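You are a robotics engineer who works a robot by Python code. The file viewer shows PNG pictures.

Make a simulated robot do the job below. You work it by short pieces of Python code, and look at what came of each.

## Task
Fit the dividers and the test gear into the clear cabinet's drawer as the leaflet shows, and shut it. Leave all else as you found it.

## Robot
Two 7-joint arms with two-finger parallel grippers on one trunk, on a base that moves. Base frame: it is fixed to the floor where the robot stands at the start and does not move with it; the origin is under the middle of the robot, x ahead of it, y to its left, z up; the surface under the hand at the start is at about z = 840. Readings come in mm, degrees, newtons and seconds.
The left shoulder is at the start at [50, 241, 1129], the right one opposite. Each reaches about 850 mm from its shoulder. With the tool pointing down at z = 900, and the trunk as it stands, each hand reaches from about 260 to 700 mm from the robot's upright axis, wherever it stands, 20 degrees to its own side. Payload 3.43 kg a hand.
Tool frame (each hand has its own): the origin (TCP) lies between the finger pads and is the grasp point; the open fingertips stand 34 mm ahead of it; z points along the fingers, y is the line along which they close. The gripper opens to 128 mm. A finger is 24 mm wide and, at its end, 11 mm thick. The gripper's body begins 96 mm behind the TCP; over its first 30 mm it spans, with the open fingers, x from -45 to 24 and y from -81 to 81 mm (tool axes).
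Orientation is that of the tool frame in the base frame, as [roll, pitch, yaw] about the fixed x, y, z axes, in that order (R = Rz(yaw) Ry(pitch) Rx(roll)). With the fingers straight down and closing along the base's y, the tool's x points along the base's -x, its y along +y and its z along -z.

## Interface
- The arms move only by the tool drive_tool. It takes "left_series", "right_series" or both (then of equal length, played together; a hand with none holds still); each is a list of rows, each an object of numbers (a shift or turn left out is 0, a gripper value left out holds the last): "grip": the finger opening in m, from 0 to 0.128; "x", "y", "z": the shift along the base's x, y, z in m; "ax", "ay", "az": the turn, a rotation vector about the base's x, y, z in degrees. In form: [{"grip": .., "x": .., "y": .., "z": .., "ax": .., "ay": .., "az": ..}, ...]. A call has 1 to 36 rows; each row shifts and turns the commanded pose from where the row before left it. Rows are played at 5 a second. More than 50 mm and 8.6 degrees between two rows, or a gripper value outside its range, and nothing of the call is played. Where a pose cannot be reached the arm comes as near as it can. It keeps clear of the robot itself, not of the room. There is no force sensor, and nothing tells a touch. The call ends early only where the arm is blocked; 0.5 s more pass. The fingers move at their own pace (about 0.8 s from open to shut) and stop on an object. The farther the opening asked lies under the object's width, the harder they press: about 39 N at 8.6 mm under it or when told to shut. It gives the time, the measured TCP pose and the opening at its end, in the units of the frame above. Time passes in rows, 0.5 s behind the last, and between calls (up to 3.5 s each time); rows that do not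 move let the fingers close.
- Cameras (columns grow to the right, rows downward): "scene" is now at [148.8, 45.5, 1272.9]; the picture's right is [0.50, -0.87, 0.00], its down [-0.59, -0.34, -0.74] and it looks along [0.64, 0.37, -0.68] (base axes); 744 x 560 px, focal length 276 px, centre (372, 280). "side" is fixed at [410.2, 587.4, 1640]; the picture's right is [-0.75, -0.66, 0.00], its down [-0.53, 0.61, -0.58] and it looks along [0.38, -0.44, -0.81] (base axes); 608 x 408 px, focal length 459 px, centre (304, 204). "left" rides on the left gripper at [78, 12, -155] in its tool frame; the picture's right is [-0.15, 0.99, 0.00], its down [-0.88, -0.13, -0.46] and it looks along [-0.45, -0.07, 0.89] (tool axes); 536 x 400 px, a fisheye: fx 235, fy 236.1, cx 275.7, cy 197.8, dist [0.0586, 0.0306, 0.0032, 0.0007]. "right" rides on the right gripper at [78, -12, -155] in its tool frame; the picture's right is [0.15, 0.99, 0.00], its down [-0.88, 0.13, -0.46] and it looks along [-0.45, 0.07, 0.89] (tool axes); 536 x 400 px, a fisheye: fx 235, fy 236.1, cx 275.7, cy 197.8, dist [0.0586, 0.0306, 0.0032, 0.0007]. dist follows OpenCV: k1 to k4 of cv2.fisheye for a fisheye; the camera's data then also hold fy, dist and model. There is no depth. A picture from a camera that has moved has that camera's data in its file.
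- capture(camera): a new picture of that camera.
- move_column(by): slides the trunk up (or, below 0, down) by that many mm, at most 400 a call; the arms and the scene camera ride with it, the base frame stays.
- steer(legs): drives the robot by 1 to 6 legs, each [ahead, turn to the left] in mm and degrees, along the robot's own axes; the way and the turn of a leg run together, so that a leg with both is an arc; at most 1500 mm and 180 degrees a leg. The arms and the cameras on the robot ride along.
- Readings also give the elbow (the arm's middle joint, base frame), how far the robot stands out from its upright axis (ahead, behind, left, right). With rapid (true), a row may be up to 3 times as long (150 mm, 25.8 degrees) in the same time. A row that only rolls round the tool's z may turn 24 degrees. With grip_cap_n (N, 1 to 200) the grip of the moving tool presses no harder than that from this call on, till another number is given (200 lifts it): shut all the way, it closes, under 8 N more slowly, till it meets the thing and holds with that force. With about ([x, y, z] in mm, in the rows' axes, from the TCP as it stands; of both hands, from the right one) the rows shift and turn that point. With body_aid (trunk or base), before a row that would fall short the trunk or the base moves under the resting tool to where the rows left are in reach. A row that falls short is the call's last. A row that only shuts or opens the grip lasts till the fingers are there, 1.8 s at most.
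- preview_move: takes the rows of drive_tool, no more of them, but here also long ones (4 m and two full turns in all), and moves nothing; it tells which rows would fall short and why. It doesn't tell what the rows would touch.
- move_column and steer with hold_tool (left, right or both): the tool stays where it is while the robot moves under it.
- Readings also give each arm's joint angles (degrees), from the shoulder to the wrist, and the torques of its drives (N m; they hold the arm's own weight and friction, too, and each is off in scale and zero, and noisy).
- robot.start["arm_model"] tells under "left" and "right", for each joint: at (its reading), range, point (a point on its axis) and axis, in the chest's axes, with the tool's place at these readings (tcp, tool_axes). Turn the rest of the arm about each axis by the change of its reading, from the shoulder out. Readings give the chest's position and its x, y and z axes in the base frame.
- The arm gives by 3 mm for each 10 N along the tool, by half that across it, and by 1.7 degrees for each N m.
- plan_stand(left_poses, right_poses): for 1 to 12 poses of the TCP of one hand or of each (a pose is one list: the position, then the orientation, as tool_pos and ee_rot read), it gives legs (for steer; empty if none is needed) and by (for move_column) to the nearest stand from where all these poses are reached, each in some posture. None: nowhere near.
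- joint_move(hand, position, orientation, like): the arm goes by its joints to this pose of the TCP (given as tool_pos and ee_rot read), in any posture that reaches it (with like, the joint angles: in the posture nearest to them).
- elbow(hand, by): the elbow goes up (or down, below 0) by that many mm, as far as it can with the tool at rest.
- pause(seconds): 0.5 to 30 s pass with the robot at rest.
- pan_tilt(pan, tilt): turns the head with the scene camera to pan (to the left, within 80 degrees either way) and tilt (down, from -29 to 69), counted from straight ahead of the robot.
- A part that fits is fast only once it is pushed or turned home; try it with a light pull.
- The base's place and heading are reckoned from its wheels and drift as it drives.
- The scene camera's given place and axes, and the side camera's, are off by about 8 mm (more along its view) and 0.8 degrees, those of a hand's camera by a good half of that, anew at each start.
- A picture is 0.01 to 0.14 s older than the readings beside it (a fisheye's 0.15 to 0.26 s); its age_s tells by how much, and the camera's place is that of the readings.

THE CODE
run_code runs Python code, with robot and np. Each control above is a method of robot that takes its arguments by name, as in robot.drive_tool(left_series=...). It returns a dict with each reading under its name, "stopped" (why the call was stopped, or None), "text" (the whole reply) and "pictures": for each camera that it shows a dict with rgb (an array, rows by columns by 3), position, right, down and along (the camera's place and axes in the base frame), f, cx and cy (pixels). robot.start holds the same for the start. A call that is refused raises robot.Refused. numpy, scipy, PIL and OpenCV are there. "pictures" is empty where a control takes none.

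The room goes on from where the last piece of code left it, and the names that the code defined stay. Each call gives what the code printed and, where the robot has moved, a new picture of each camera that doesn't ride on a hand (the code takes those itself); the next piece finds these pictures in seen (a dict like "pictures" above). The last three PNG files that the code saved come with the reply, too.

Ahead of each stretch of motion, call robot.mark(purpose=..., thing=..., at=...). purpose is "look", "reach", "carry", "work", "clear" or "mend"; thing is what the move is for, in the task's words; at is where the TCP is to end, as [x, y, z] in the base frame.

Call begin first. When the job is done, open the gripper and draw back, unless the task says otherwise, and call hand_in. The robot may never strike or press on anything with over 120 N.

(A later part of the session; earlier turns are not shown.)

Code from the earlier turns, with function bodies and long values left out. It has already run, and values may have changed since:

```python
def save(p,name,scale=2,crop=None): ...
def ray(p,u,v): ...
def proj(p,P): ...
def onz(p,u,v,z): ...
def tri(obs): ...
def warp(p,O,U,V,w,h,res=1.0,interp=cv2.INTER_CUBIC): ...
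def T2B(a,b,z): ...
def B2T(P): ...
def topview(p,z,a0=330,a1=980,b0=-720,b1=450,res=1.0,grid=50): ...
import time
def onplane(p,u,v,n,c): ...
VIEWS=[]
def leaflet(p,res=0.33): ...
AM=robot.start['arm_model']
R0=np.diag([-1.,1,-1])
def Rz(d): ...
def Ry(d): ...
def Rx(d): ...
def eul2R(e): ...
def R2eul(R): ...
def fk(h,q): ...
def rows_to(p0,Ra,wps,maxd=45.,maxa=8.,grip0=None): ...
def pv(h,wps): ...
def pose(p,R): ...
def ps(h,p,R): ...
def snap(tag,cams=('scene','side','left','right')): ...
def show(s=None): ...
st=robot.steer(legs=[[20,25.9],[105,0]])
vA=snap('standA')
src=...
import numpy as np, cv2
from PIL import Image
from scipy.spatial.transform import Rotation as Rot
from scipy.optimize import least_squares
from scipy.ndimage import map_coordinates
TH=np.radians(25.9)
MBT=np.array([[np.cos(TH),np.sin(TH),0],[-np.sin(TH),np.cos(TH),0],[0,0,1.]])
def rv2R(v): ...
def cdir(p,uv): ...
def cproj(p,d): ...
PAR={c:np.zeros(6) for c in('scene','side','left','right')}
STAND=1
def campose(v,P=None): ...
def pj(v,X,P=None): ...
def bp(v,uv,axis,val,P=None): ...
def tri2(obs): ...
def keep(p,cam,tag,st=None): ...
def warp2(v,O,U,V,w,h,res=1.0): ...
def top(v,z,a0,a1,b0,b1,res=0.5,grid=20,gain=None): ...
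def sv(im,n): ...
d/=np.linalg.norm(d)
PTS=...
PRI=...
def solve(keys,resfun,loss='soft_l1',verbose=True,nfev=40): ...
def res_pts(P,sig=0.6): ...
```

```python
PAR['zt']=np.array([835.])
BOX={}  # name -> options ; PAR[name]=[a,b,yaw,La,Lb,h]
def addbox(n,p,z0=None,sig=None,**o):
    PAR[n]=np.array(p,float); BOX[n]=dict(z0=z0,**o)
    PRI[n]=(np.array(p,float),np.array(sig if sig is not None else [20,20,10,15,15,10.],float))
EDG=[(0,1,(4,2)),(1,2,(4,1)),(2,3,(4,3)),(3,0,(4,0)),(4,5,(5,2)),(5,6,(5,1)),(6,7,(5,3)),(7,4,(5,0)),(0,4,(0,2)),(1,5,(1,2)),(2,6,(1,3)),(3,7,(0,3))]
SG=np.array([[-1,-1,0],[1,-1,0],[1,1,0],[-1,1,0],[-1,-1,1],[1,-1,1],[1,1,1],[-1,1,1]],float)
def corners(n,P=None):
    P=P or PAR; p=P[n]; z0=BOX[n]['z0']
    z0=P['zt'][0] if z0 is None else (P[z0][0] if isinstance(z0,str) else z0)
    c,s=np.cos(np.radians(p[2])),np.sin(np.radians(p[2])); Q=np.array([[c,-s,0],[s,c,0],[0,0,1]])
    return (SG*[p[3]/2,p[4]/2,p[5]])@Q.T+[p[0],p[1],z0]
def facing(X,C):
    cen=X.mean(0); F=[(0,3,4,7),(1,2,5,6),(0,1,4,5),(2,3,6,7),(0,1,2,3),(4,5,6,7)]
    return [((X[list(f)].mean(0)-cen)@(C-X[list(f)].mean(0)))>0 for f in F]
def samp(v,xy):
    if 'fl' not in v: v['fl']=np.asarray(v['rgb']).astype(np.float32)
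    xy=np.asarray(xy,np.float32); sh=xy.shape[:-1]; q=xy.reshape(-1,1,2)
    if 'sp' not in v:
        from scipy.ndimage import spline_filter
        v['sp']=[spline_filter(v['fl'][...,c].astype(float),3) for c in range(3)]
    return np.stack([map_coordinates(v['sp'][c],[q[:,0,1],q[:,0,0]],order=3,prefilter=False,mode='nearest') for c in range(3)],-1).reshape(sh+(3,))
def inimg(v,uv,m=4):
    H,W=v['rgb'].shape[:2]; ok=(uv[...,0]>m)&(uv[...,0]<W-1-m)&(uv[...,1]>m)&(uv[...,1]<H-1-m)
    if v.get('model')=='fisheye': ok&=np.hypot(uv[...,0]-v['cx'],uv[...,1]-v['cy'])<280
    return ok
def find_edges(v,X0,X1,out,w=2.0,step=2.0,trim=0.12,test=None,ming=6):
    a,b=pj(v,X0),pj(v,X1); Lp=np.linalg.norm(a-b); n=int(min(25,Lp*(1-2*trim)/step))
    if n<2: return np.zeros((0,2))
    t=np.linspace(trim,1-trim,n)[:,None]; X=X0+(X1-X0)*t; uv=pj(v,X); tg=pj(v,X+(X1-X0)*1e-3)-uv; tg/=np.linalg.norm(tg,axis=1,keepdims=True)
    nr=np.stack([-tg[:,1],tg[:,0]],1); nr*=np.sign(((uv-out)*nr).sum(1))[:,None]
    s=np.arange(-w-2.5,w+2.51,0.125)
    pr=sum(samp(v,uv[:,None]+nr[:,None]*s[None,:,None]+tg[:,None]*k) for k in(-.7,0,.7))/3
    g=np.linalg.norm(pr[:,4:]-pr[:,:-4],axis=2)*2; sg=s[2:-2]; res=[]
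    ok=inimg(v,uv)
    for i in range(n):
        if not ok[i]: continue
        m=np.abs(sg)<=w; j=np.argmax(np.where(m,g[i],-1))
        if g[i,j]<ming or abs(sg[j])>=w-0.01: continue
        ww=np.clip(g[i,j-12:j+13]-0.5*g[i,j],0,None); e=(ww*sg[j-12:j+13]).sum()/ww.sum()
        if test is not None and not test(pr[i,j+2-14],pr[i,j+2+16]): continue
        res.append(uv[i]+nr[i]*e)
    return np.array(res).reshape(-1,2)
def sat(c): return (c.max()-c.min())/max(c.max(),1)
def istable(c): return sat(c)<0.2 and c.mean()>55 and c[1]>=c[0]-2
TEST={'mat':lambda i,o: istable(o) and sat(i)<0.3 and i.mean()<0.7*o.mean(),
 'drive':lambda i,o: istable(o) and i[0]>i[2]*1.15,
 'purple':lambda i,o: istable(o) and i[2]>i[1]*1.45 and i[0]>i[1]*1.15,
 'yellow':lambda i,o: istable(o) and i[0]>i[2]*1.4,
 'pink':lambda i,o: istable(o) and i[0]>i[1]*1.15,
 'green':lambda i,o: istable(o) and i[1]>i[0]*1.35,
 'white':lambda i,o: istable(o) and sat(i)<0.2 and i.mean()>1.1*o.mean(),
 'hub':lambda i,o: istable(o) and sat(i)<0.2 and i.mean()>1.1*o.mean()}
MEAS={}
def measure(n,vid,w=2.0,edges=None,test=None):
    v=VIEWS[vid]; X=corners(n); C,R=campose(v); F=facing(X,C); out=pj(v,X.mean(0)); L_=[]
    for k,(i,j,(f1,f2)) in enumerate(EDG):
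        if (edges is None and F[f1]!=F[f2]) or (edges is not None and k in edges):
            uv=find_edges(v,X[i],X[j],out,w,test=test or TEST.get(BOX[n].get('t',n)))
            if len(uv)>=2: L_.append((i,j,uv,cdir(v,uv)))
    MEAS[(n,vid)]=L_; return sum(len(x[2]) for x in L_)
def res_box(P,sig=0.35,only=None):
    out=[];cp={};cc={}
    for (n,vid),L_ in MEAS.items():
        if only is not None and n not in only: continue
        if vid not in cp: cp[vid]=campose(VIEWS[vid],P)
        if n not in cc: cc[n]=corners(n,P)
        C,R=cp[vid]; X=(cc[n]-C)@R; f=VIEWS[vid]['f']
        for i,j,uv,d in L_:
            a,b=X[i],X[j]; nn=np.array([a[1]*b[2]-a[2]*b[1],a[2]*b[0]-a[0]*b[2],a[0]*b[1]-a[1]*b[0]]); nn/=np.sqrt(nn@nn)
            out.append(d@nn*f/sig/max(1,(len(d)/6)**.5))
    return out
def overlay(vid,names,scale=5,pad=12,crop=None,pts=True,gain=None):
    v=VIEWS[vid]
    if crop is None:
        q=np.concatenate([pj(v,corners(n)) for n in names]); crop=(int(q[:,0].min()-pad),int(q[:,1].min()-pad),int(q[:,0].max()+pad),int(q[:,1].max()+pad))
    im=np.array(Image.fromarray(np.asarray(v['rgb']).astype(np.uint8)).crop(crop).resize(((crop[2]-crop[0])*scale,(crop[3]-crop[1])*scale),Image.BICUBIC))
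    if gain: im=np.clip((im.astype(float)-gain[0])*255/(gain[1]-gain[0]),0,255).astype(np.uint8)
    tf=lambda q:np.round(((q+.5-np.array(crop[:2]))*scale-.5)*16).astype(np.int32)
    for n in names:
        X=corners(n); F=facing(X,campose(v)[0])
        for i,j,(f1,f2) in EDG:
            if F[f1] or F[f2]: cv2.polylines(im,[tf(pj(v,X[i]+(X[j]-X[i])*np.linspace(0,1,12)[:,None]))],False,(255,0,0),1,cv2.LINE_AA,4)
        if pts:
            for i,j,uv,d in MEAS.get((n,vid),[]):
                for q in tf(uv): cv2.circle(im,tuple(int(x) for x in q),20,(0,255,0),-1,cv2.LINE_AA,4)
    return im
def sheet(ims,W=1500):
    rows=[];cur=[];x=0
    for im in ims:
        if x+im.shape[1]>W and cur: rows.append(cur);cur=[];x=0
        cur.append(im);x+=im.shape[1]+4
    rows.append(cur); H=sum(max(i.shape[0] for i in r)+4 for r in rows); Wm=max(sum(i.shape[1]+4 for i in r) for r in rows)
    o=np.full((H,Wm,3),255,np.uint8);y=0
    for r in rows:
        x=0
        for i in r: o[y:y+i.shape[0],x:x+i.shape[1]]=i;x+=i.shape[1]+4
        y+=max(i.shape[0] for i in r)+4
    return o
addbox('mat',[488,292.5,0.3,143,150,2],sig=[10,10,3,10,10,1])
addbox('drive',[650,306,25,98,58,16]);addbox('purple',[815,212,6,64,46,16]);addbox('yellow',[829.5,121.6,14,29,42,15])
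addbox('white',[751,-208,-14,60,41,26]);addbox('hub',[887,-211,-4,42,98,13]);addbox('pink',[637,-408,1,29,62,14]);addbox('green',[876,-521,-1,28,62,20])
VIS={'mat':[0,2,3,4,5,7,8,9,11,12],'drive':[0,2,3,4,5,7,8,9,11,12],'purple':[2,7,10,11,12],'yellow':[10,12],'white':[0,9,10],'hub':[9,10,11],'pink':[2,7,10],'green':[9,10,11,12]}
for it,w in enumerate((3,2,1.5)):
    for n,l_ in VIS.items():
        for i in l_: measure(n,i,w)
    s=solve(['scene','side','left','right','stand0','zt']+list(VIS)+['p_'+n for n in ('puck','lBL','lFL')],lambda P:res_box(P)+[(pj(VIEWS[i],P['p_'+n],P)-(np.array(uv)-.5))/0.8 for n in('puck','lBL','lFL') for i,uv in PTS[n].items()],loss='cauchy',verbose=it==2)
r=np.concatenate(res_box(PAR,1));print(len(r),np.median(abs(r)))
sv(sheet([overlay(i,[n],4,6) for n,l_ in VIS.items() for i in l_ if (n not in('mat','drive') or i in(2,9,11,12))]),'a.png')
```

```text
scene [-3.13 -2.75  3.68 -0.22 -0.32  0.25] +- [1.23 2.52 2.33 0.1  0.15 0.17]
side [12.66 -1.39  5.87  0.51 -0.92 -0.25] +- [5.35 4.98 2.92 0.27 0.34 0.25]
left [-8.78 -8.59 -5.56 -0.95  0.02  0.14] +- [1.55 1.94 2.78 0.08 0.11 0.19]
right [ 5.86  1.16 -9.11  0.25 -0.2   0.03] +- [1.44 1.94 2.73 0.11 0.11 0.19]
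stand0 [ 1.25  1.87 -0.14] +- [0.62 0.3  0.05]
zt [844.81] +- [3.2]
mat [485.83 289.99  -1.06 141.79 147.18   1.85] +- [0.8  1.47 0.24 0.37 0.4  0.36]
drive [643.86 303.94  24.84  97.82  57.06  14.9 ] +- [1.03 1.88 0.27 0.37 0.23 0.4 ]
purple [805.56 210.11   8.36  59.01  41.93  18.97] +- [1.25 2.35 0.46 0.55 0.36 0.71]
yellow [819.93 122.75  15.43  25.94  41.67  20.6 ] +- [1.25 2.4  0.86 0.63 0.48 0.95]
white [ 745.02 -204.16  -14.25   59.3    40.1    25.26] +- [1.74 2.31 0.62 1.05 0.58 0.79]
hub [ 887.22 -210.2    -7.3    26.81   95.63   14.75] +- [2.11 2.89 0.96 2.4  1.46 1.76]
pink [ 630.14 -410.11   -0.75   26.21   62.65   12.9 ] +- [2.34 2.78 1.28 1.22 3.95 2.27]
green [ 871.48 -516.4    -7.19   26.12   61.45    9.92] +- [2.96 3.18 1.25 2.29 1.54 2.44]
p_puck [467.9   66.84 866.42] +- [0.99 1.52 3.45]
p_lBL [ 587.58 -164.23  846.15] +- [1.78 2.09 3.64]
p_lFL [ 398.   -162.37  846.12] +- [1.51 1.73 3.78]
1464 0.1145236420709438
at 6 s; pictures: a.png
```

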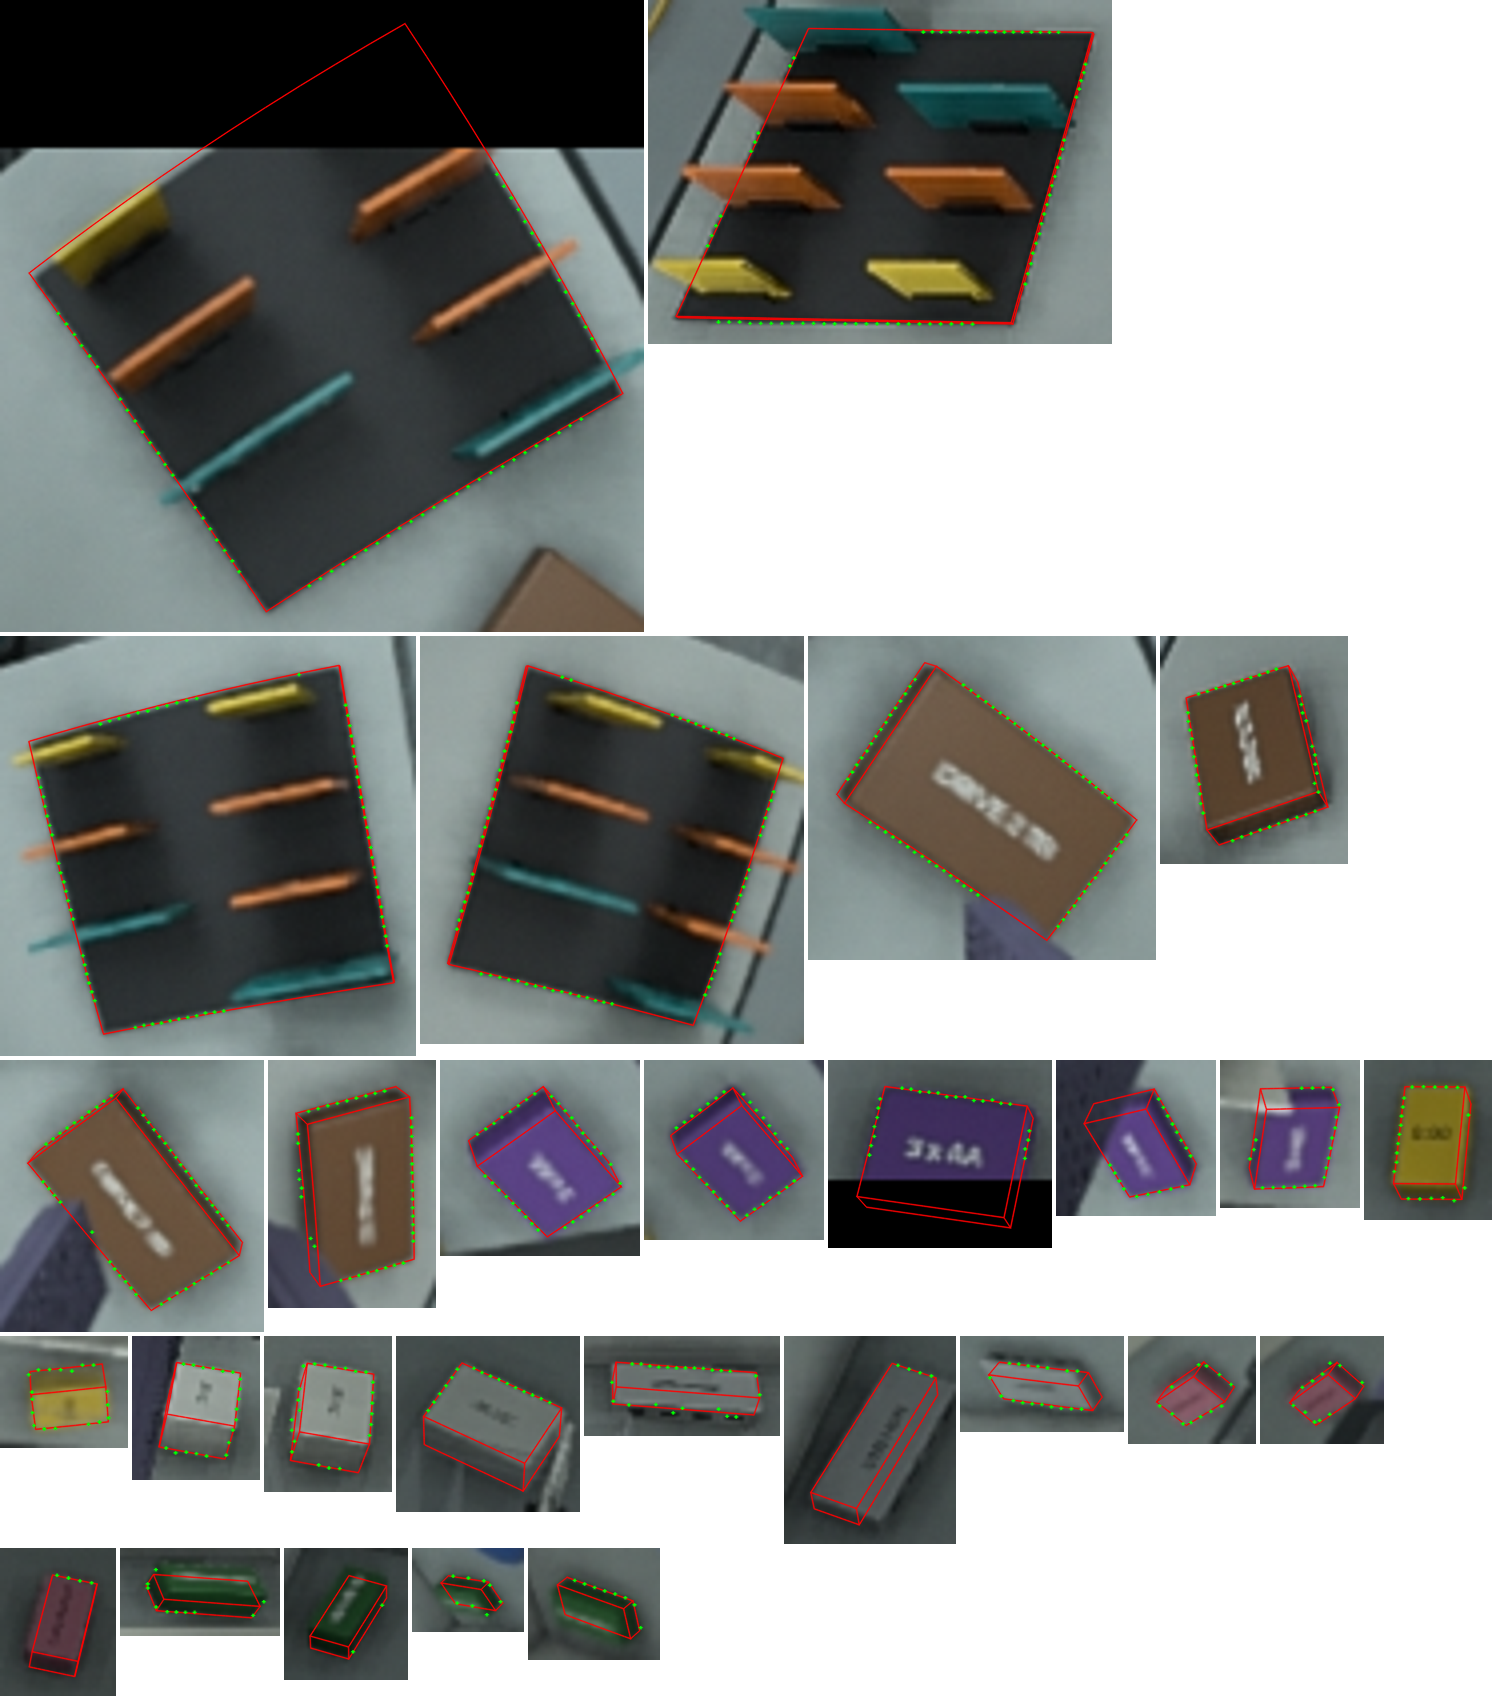

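```python
def toolpose(s,h): return MBT@np.array(s[h+'_tool_pos']), MBT@eul2R(s[h+'_ee_rot'])
NOM={}
for h,vid in(('left',11),('right',12)):
    v=VIEWS[vid]; p,R=toolpose(v['st'],h); campose(v)
    NOM[h]=(R.T@(v['C0']-p),R.T@v['R0']); print(h,np.round(NOM[h][0],2),np.round(NOM[h][1].T,4))
for h,vid in(('left',2),('right',3),('left',7),('right',8)):
    v=VIEWS[vid]; p,R=toolpose(v['st'],h); campose(v)
    print(h,np.round(R.T@(v['C0']-p),2),np.round(Rot.from_matrix(NOM[h][1].T@R.T@v['R0']).as_rotvec(degrees=True),2))
def pjt(v,X,c=None):
    h=v['cam']; c=PAR[h] if c is None else c
    C=NOM[h][0]+NOM[h][1]@c[:3]; R=NOM[h][1]@rv2R(np.radians(c[3:])); return cproj(v,(np.asarray(X,float)-C)@R)
def crop_im(v,crop,scale,gain=None):
    im=np.array(Image.fromarray(np.asarray(v['rgb']).astype(np.uint8)).crop(crop).resize(((crop[2]-crop[0])*scale,(crop[3]-crop[1])*scale),Image.BICUBIC))
    if gain: im=np.clip((im.astype(float)-gain[0])*255/(gain[1]-gain[0]),0,255).astype(np.uint8)
    return im
def draw(im,q,crop,scale,col=(255,0,0),closed=False):
    t=np.round(((np.asarray(q)+.5-np.array(crop[:2]))*scale-.5)*16).astype(np.int32)
    cv2.polylines(im,[t],closed,col,1,cv2.LINE_AA,4)
ims=[]
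for vid in (2,3):
    v=VIEWS[vid]
    for sg in(-1,1):
        q=pjt(v,[0,sg*64,20],np.zeros(6)); crop=(int(q[0]-45),int(q[1]-35),int(q[0]+45),int(q[1]+50))
        im=crop_im(v,crop,8,(0,170))
        draw(im,pjt(v,[[12,sg*64,0],[12,sg*64,34],[-12,sg*64,34],[-12,sg*64,0]],np.zeros(6)),crop,8)
        draw(im,pjt(v,[[12,sg*64,34],[12,sg*75,34],[12,sg*75,0]],np.zeros(6)),crop,8)
        ims.append(im)
sv(sheet(ims),'a.png')
```

```text
left [  77.45   10.2  -153.97] [[-1.491e-01  9.888e-01  1.000e-04]
 [-8.795e-01 -1.326e-01 -4.570e-01]
 [-4.519e-01 -6.830e-02  8.894e-01]]
right [  76.34  -11.89 -154.68] [[ 0.1461  0.9893 -0.0015]
 [-0.8803  0.1293 -0.4564]
 [-0.4513  0.068   0.8898]]
left [  76.28   13.03 -153.7 ] [ 0.03  0.12 -0.01]
right [  77.32  -11.5  -153.72] [ 0.03 -0.18  0.  ]
left [  78.18   11.74 -153.  ] [ 0.15  0.1  -0.09]
right [  76.2   -11.73 -154.82] [ 0.05 -0.18  0.02]
at 6 s; pictures: a.png
```

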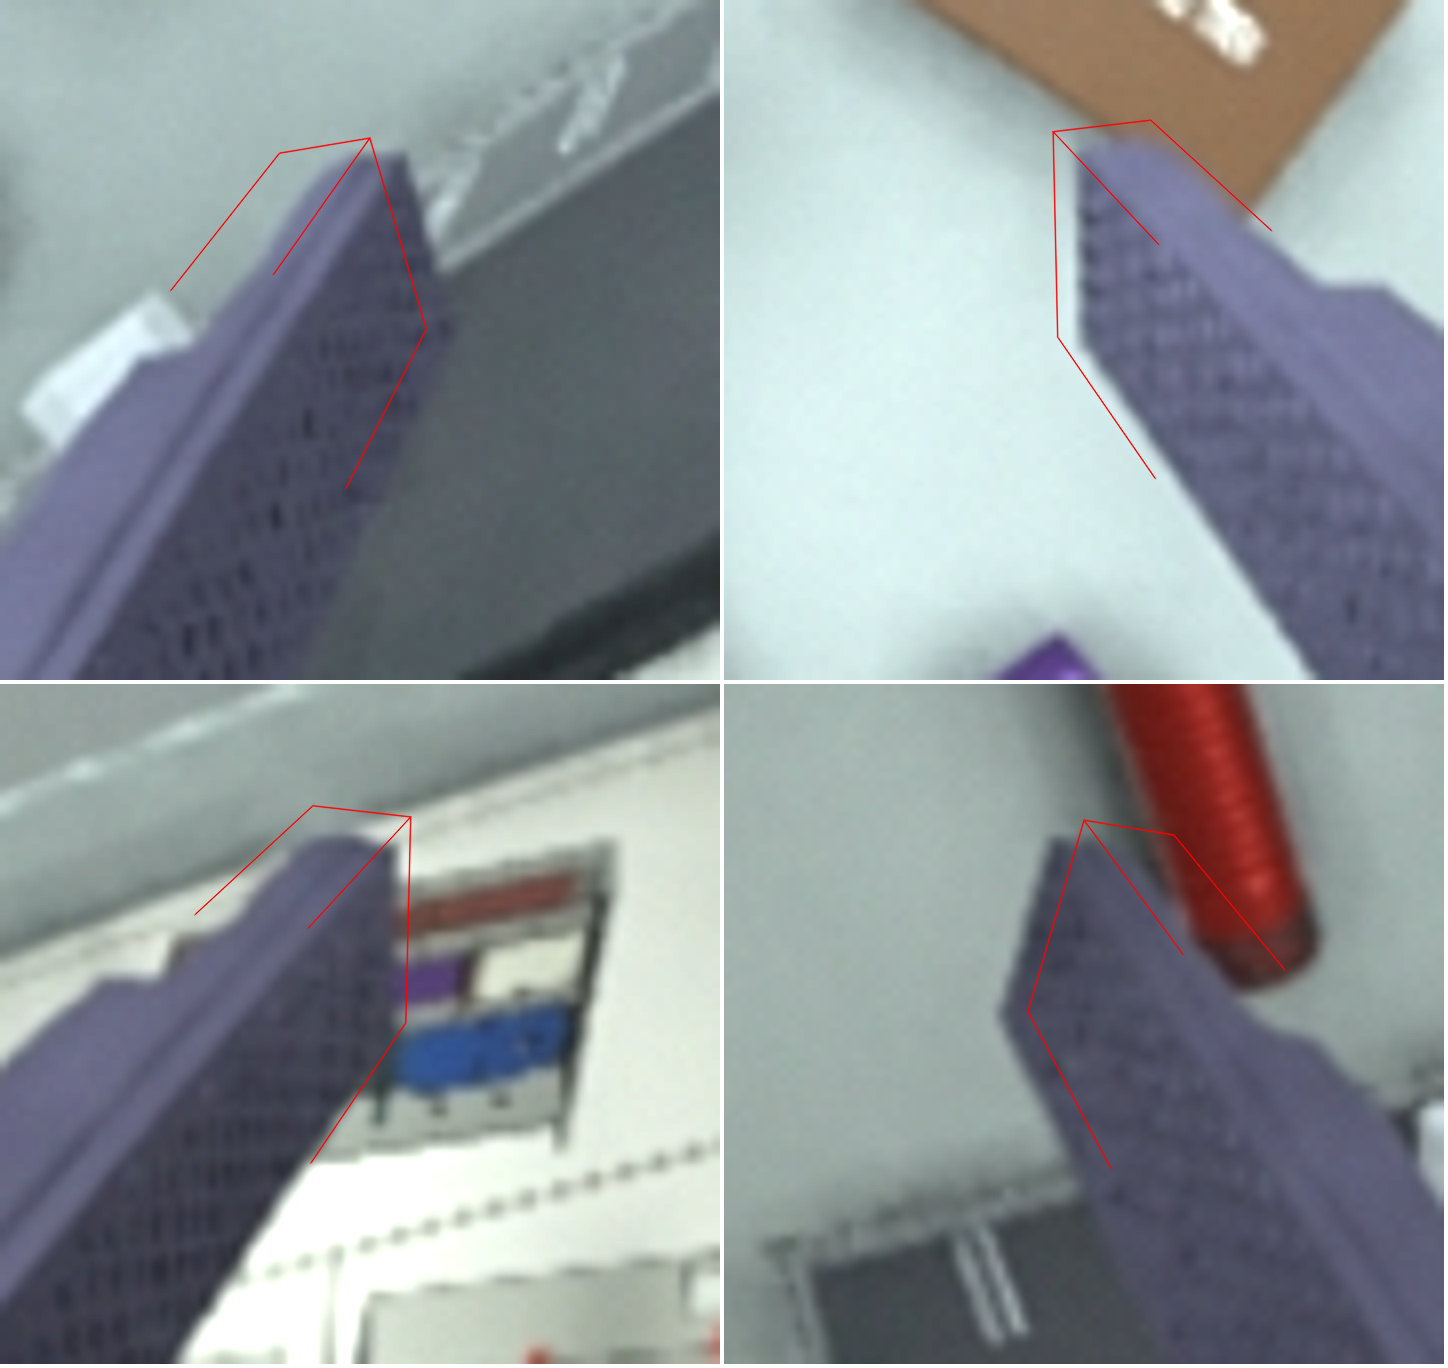

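```python
FP=[]
picks={(2,-1):((403,152),(456,326)),(2,1):((354,146),(356,345)),(3,-1):((393,159),(398,349)),(3,1):((332,155),(276,332))}
for (vid,sg),pp in picks.items():
    v=VIEWS[vid]; q=pjt(v,[0,sg*64,20],np.zeros(6)); o=np.array([int(q[0]-45),int(q[1]-35)])
    for sx,uv in zip((1,-1),pp): FP.append((vid,sx,sg,o+np.array(uv)/8-.5))
# fixed nominal mounts
def setnom():
    for h in('left','right'):
        Cs=[];Rs=[]
        for v in VIEWS:
            if v['cam']==h:
                p,R=toolpose(v['st'],h); Rc=np.stack([v['right'],v['down'],v['along']],1)
                Cs.append(R.T@(MBT@np.array(v['position'])-p)); Rs.append(R.T@MBT@Rc)
        NOM[h]=(np.mean(Cs,0),Rot.from_matrix(np.array(Rs)).mean().as_matrix())
setnom()
def prep(v):
    R=np.stack([v['right'],v['down'],v['along']],1); u,s,vt=np.linalg.svd(R); R=MBT@u@vt; C=MBT@np.array(v['position'])
    if v['cam'] in NOM:
        p,Rt=toolpose(v['st'],v['cam']); C=(C+p+Rt@NOM[v['cam']][0])/2; R=Rot.from_matrix(np.array([R,Rt@NOM[v['cam']][1]])).mean().as_matrix()
    v['R0'],v['C0']=R,C
    k='v%d'%v['id']
    if v['cam']!='side':
        PAR.setdefault(k,np.zeros(6)); PRI[k]=(np.zeros(6),np.array([.8,.8,.8,.12,.12,.12]))
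for v in VIEWS: prep(v)
_keep=keep
def keep(p,cam,tag,st=None):
    q=_keep(p,cam,tag,st); prep(q); return q
PAR['fw']=np.array([11.,11.5]); PRI['fw']=(np.array([11.,11.5]),np.array([1.,1.]))
for h in('left','right'): PAR[h]=np.zeros(6); PRI[h]=(np.zeros(6),np.array([2.5,2.5,4,.35,.35,.35]))
def res_fp(P): return [(pjt(VIEWS[i],[sx*P['fw'][0],sg*64,34],P[VIEWS[i]['cam']])-uv)/0.5 for i,sx,sg,uv in FP]
solve(['left','right','fw'],res_fp)
print(np.round(np.array(res_fp(PAR))*.5,2).tolist())
FE=[]
def finger_edges(vid,op=128):
    v=VIEWS[vid]; h=v['cam']; C,R=campose(v); c=PAR[h]
    Ct=NOM[h][0]+NOM[h][1]@c[:3]; Rt=NOM[h][1]@rv2R(np.radians(c[3:]))
    W=lambda X:C+R@Rt.T@(np.array(X,float)-Ct); w=PAR['fw']
    for sg in(-1,1):
        y=sg*op/2; out=pj(v,W([0,y,10]))
        tst=lambda i,o:i[2]>i[1]*1.12 and o[2]<o[1]*1.1
        for kind,(X0,X1) in enumerate((([w[0],y,34],[-w[0],y,34]),([-w[0],y,34],[-w[1],y,-30]))):
            uv=find_edges(v,W(X0),W(X1),out,2,test=tst,ming=10)
            if len(uv)>=4: FE.append((h,kind,y,cdir(v,uv)))
for i in(2,3,7,8,11,12): finger_edges(i)
def res_fe(P):
    out=[];w=P['fw']
    for h,kind,y,d in FE:
        c=P[h]; Ct=NOM[h][0]+NOM[h][1]@c[:3]; Rt=NOM[h][1]@rv2R(np.radians(c[3:]))
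        X=(np.array((([w[0],y,34],[-w[0],y,34]),([-w[0],y,34],[-w[1],y,-30]))[kind])-Ct)@Rt
        n=np.cross(X[0],X[1]); out.append(d@n/np.linalg.norm(n)*235/0.4/max(1,(len(d)/2)**.5))
    return out
for k in[k for k in MEAS if k[0] in('hub','pink','green')]: del MEAS[k]
def res_p3(P): return [(pj(VIEWS[i],P['p_'+n],P)-(np.array(uv)-.5))/0.8 for n in('puck','lBL','lFL','green','hub','pink') for i,uv in PTS[n].items()]
vk=[k for k in PAR if k[0]=='v' and k[1].isdigit()]
t0=time.time()
s=solve(['scene','side','left','right','fw','stand0','zt','mat','drive','purple','yellow','white']+['p_'+n for n in ('puck','lBL','lFL','green','hub','pink')]+vk,lambda P:res_box(P)+res_p3(P)+res_fp(P)+res_fe(P),loss='cauchy',nfev=15)
print(time.time()-t0)
for k in vk: print(k,np.round(PAR[k],2))
print([(x[0],x[1],x[2],round(float(np.mean(r))*0.4*max(1,(len(r)/2)**.5),2)) for x,r in zip(FE,res_fe(PAR))])
zt=PAR['zt'][0]
sv(top(VIEWS[12],zt+14,380,640,-110,130,0.3),'a.png')
```

```text
left [-3.7  -0.27 -1.9   0.   -0.31 -0.1 ] +- [1.21 1.13 0.75 0.31 0.3  0.19]
right [ 2.08 -0.89 -3.09  0.02  0.13  0.12] +- [1.22 1.14 0.9  0.31 0.3  0.18]
fw [11.33 11.5 ] +- [0.19 1.  ]
[[0.01, -0.26], [-0.14, 0.39], [-0.08, 0.33], [0.06, -0.53], [0.47, -0.1], [-0.57, 0.01], [-0.22, -0.02], [0.38, 0.1]]
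scene [-1.01  1.39  7.54 -0.08 -0.36  0.56] +- [1.39 1.79 1.2  0.16 0.13 0.12]
side [ 3.06 -8.    5.65  0.04 -0.46 -0.2 ] +- [6.24 4.76 1.93 0.3  0.39 0.22]
left [-3.94 -0.96 -2.32 -0.19 -0.29  0.08] +- [0.52 0.52 0.32 0.14 0.14 0.09]
right [ 3.11 -1.02 -4.22 -0.05 -0.1   0.16] +- [0.43 0.52 0.33 0.14 0.11 0.08]
fw [11.4  11.88] +- [0.16 0.37]
stand0 [ 0.86  1.61 -0.  ] +- [0.88 0.92 0.1 ]
zt [838.32] +- [1.06]
mat [488.56 290.61  -0.99 143.28 149.52   1.56] +- [0.91 0.77 0.16 0.38 0.41 0.37]
drive [648.4  304.79  24.87  99.24  58.05  14.68] +- [1.05 0.8  0.2  0.42 0.25 0.41]
purple [811.15 210.17   8.35  60.59  43.03  17.74] +- [1.43 0.94 0.39 0.58 0.35 0.74]
yellow [825.04 122.01  15.16  26.08  42.06  20.92] +- [1.48 0.98 0.85 0.65 0.48 1.  ]
white [ 747.04 -207.07  -14.6    60.55   40.27   24.66] +- [1.63 1.54 0.59 1.61 0.61 1.27]
p_puck [469.58  65.31 861.63] +- [1.12 1.01 1.56]
p_lBL [ 588.96 -167.19  840.62] +- [1.66 1.59 2.07]
p_lFL [ 399.04 -164.02  841.84] +- [1.28 1.61 2.14]
p_green [ 870.47 -514.27  860.37] +- [3.65 4.94 3.78]
p_hub [ 882.45 -209.83  856.61] +- [2.92 2.96 3.47]
p_pink [ 633.53 -423.64  842.15] +- [2.43 7.9  6.23]
24.524217128753662
v0 [ 0.18  0.15 -0.31 -0.01  0.01 -0.02]
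v2 [ 0.03 -0.56  0.22  0.05 -0.   -0.06]
v3 [-0.22  0.21  0.25 -0.01 -0.1   0.09]
v4 [-0.22 -0.07 -0.15 -0.03 -0.02 -0.02]
v5 [-0.06  0.01 -0.15 -0.02 -0.    0.01]
v7 [-0.03  0.34  0.39 -0.06 -0.02 -0.06]
v8 [ 0.27 -0.02 -0.01  0.    0.02 -0.  ]
v9 [ 0.09 -0.08  0.65  0.05  0.    0.05]
v11 [ 0.12  0.04 -0.19 -0.01 -0.04  0.02]
v12 [ 0.06 -0.08 -0.78 -0.02  0.05 -0.03]
[('left', 0, -64.0, 0.04), ('left', 1, -64.0, 0.01), ('left', 0, 64.0, 0.15), ('left', 1, 64.0, -0.06), ('right', 0, -64.0, -0.02), ('right', 1, -64.0, 0.07), ('right', 0, 64.0, 0.02), ('right', 1, 64.0, 0.12), ('left', 1, -64.0, -0.48), ('left', 0, 64.0, 0.14), ('left', 1, 64.0, -0.05), ('right', 0, -64.0, -0.05), ('right', 1, -64.0, 0.11), ('right', 0, 64.0, 0.05), ('left', 0, -64.0, 0.05), ('left', 1, -64.0, -0.01), ('left', 0, 64.0, 0.1), ('left', 1, 64.0, -0.15), ('right', 1, -64.0, -0.13), ('right', 0, 64.0, -0.05), ('right', 1, 64.0, -0.06)]
at 6 s; pictures: a.png
```

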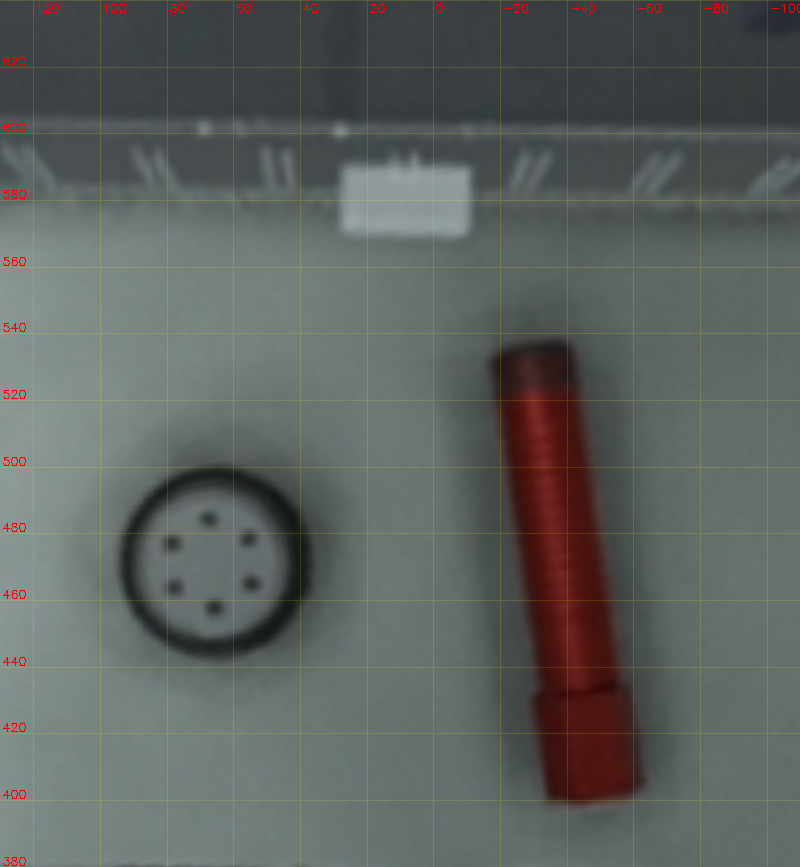

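```python
def front(v,a,b0,b1,z0,z1,res=0.25,grid=10,gain=None):
    im=warp2(v,[a,b1,z1],[0,-1,0],[0,0,-1],b1-b0,z1-z0,res).copy()
    if gain: im=np.clip((im.astype(float)-gain[0])*255/(gain[1]-gain[0]),0,255).astype(np.uint8)
    if grid:
        for z in range(int(np.ceil(z0/grid))*grid,int(z1)+1,grid):
            y=int(round((z1-z)/res)); cv2.line(im,(0,y),(14,y),(255,255,0),1);cv2.line(im,(im.shape[1]-14,y),(im.shape[1],y),(255,255,0),1); cv2.putText(im,str(z),(16,y+4),0,0.4,(255,0,0),1)
        for b in range(int(np.ceil(b0/grid/2))*grid*2,int(b1)+1,grid*2):
            x=int(round((b1-b)/res)); cv2.line(im,(x,0),(x,10),(255,255,0),1); cv2.putText(im,str(b),(x+2,20),0,0.4,(255,0,0),1)
    return im
sv(sheet([front(VIEWS[i],582,-165,185,825,935,gain=(20,190)) for i in(0,3,9)]),'a.png')
sv(sheet([front(VIEWS[i],662,-165,185,900,975,gain=(20,220)) for i in(0,2,9,12)]),'b.png')
sv(top(VIEWS[10],880,540,800,-190,200,0.27,gain=(10,140)),'c.png')
```

```text
at 6 s; pictures: a.png, b.png, c.png
```

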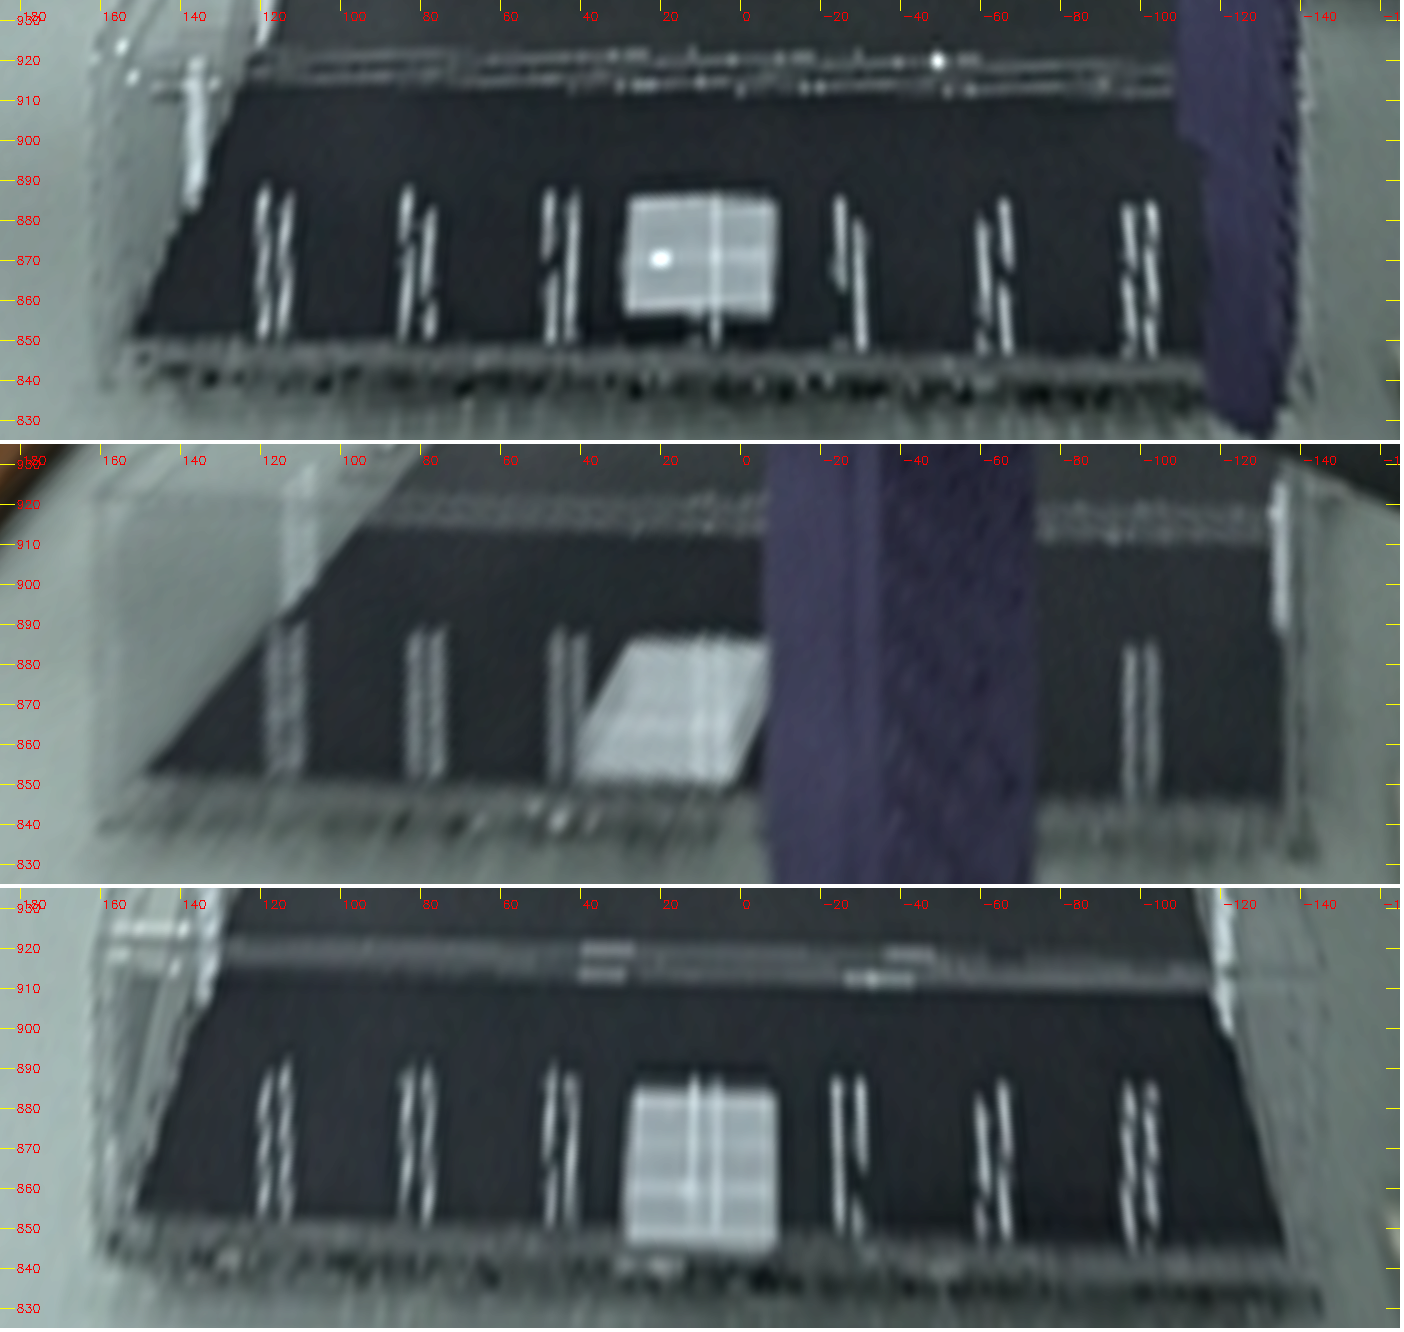

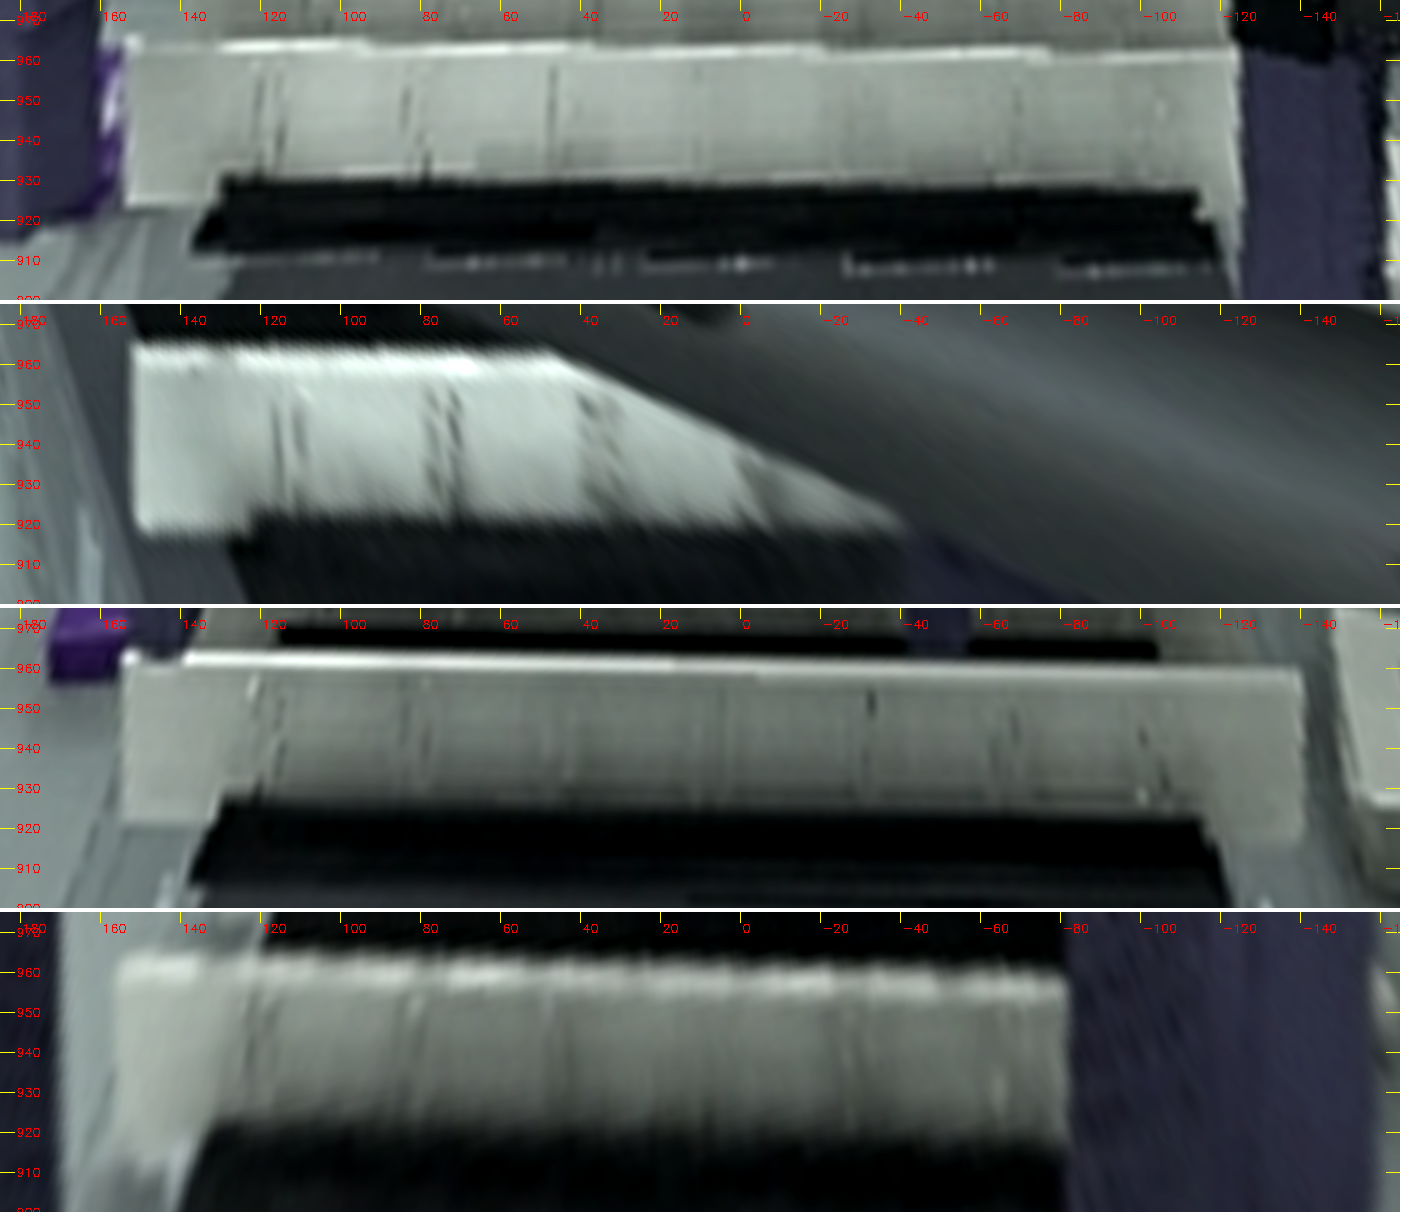

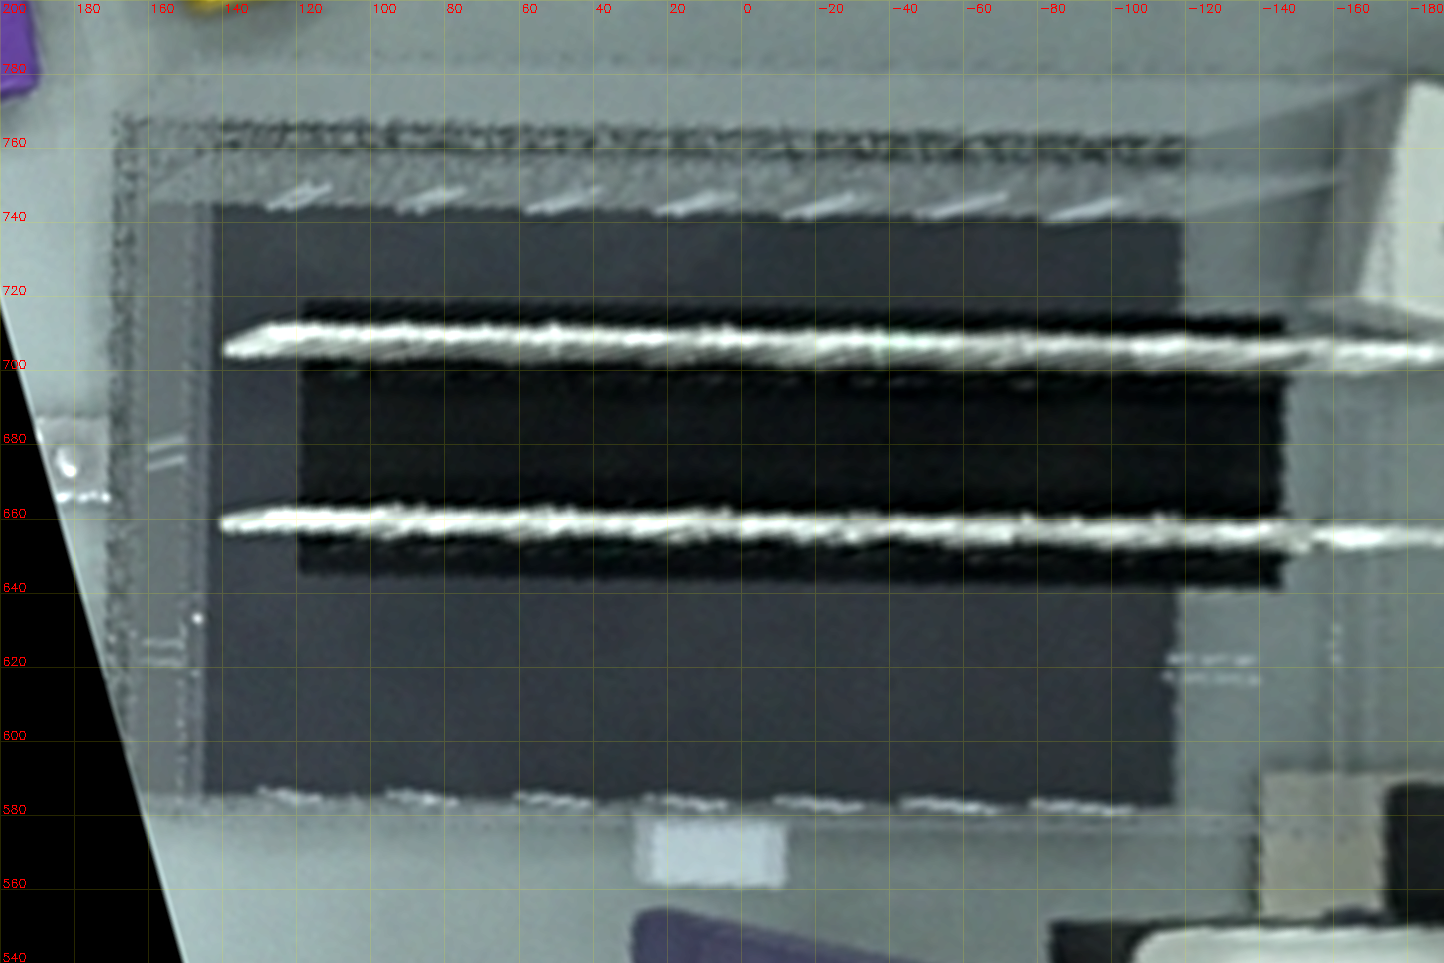

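```python
def chest(s=None):
    s=s or st; return MBT@np.array(s['chest position']), MBT@np.array(s['chest axes']).T
def fkT(h,q,ch=None):
    c,Rc=ch or chest(); p,R,pts=fk(h,q); return c+Rc@p,Rc@R,c+pts@Rc.T
def ik(h,p,R,q0,ez=None,ch=None,wq=0.01):
    rg=np.array(AM[h]['range'])
    def f(q):
        pp,RR,pts=fkT(h,q,ch); r=[pp-p,Rot.from_matrix(RR@R.T).as_rotvec(degrees=True)*4,(q-q0)*wq]
        if ez is not None: r.append([(pts[3][2]-ez)*0.05])
        return np.concatenate(r)
    s=least_squares(f,np.clip(q0,rg[:,0]+1.01,rg[:,1]-1.01),bounds=(rg[:,0]+1,rg[:,1]-1))
    pp,RR,pts=fkT(h,s.x,ch); return s.x,np.linalg.norm(pp-p),pts
def H(phi,tb=0,ta=0):
    """hand down, heading phi in table frame; tb: lean about table b axis (negative: fingers point away from robot); ta: lean about a axis"""
    return Rx(ta)@Ry(tb)@Rz(phi)@R0
CMD={h:[toolpose(st,h)[0],toolpose(st,h)[1]] for h in('left','right')}
# start commands were exactly vertical and square to the base
for h in CMD:
    vs=[v for v in VIEWS if v['cam']==h]
    rel=np.mean([np.array(v['st']['chest axes'])@(np.array(v['st'][h+'_tool_pos'])-np.array(v['st']['robot x, y, heading'])*[1,1,0])-[0,0,0 if v['tag']=='start' else 90] for v in vs],0)
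    print(h,rel)
    CMD[h]=[MBT@np.array([113.7,47.8,0])+rel+[0,0,90],H(0)]
    print(CMD[h][0],toolpose(st,h)[0])
def smooth_path(p0,R0_,wps,vmax=45.,amax=8.):
    """list of (p,R,g) rows along straight legs with rounded corners (w['r'] = corner radius)"""
    P=[np.array(p0,float)];Rs=[R0_];G=[None];V=[None];RR=[0];N=[1]
    for w in wps:
        P.append(np.array(w.get('p',P[-1]),float));Rs.append(w.get('R',Rs[-1]));G.append(w.get('g'));V.append(w.get('v',vmax));RR.append(w.get('r',0));N.append(w.get('n',1))
    out=[]
    for k in range(1,len(P)):
        rv=Rot.from_matrix(Rs[k]@Rs[k-1].T).as_rotvec(); Ld=np.linalg.norm(P[k]-P[k-1])
        n=max(N[k],int(np.ceil(Ld/V[k]-1e-6)),int(np.ceil(np.degrees(np.linalg.norm(rv))/amax-1e-6)))
        for i in range(1,n+1):
            out.append([P[k-1]+(P[k]-P[k-1])*i/n,rv2R(rv*i/n)@Rs[k-1],G[k],(RR[k] if i==n else 0)])
    for i in range(len(out)-1):
        if out[i][3]>0:
            prev=out[i-1][0] if i else P[0]; d=(prev+out[i+1][0])/2-out[i][0]; d*=0.5; L_=np.linalg.norm(d)
            out[i][0]=out[i][0]+d*min(1,out[i][3]/max(L_,1e-6))
    return [o[:3] for o in out]
def mkrows(h,path):
    p,R=CMD[h]; rows=[]
    for p1,R1,g in path:
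        d=MBT.T@(p1-p)/1000; rv=MBT.T@Rot.from_matrix(R1@R.T).as_rotvec(degrees=True)
        r=dict(x=d[0],y=d[1],z=d[2],ax=rv[0],ay=rv[1],az=rv[2])
        if g is not None: r['grip']=g/1000
        rows.append({k:float(x) for k,x in r.items()}); p,R=p1,R1
    return rows
def plan(left=None,right=None,delay=None):
    paths={h:smooth_path(*CMD[h],w) for h,w in(('left',left),('right',right)) if w}
    for h,k in (delay or {}).items(): paths[h]=[[CMD[h][0],CMD[h][1],None]]*k+paths[h]
    n=max(len(x) for x in paths.values())
    for h in paths: paths[h]=paths[h]+[[paths[h][-1][0],paths[h][-1][1],None]]*(n-len(paths[h]))
    return paths,{h+'_series':mkrows(h,paths[h]) for h in paths}
def prev(left=None,right=None,delay=None):
    paths,kw=plan(left,right,delay); r=robot.preview_move(**kw); print(len(list(kw.values())[0]),'rows:',r['text']); return r
LOG=[]
def go(left=None,right=None,delay=None,quiet=False,**opt):
    global st
    paths,kw=plan(left,right,delay)
    st=robot.drive_tool(**kw,**opt)
    for h in paths:
        CMD[h]=[paths[h][-1][0].copy(),paths[h][-1][1].copy()]
        p,R=toolpose(st,h); e=p-CMD[h][0]; er=Rot.from_matrix(R@CMD[h][1].T).as_rotvec(degrees=True)
        LOG.append((h,CMD[h][0].copy(),e,er,st[h+'_joint torques']))
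        if not quiet: print(h,'cmd',np.round(CMD[h][0],1),'err',np.round(e,1),np.round(er,2),'open',st[h+'_opening'],'q',np.round(st[h+'_joint angles']).astype(int).tolist(),'elb',np.round(B2T(st[h+'_elbow'])),'tq',st[h+'_joint torques'])
    if st['stopped']: print('STOPPED',st['stopped'])
    return st
def mark(purpose,thing,pT): robot.mark(purpose=purpose,thing=thing,at=[float(round(x,1)) for x in MBT.T@np.array(pT,float)])
prev(right=[dict(p=[490,62,1000],g=82,r=10),dict(p=[470.5,65,935]),dict(p=[470.5,65,882]),dict(p=[465,50,935]),dict(p=[415,-265,975])])
for h,p,R,q0 in(('right',[415,-265,975],H(0),st['right_joint angles']),('left',[470,-38,1050],H(8),[90,20,-90,100,90,-90,50]),('left',[470,-38,1050],H(8),[90,20,90,100,90,-90,50])):
    q,e,pts=ik(h,np.array(p,float),R,np.array(q0,float),ez=1230); print(h,np.round(q),round(e,1),np.round(pts[3]))
```

```text
left [ 442.60882333  436.95090333 1028.67084667]
[ 565.76766828  430.28540183 1118.67084667] [ 567.03668015  433.56566211 1118.3       ]
right [ 437.58257667   39.14394667 1017.64946667]
[ 560.74142162   32.47844516 1107.64946667] [ 562.18350578   34.8362718  1107.4       ]
17 rows: every row is in reach
right [  97.   73. -100.  141.   89.  -87.   68.] 0.0 [ 284. -535. 1229.]
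left [  92.    7.  -79.  103.   94. -100.  104.] 0.0 [ 483.  257. 1230.]
left [  91.    7.  -79.  103.   94. -101.  104.] 0.0 [ 483.  257. 1229.]
at 6 s; pictures: scene, side
```

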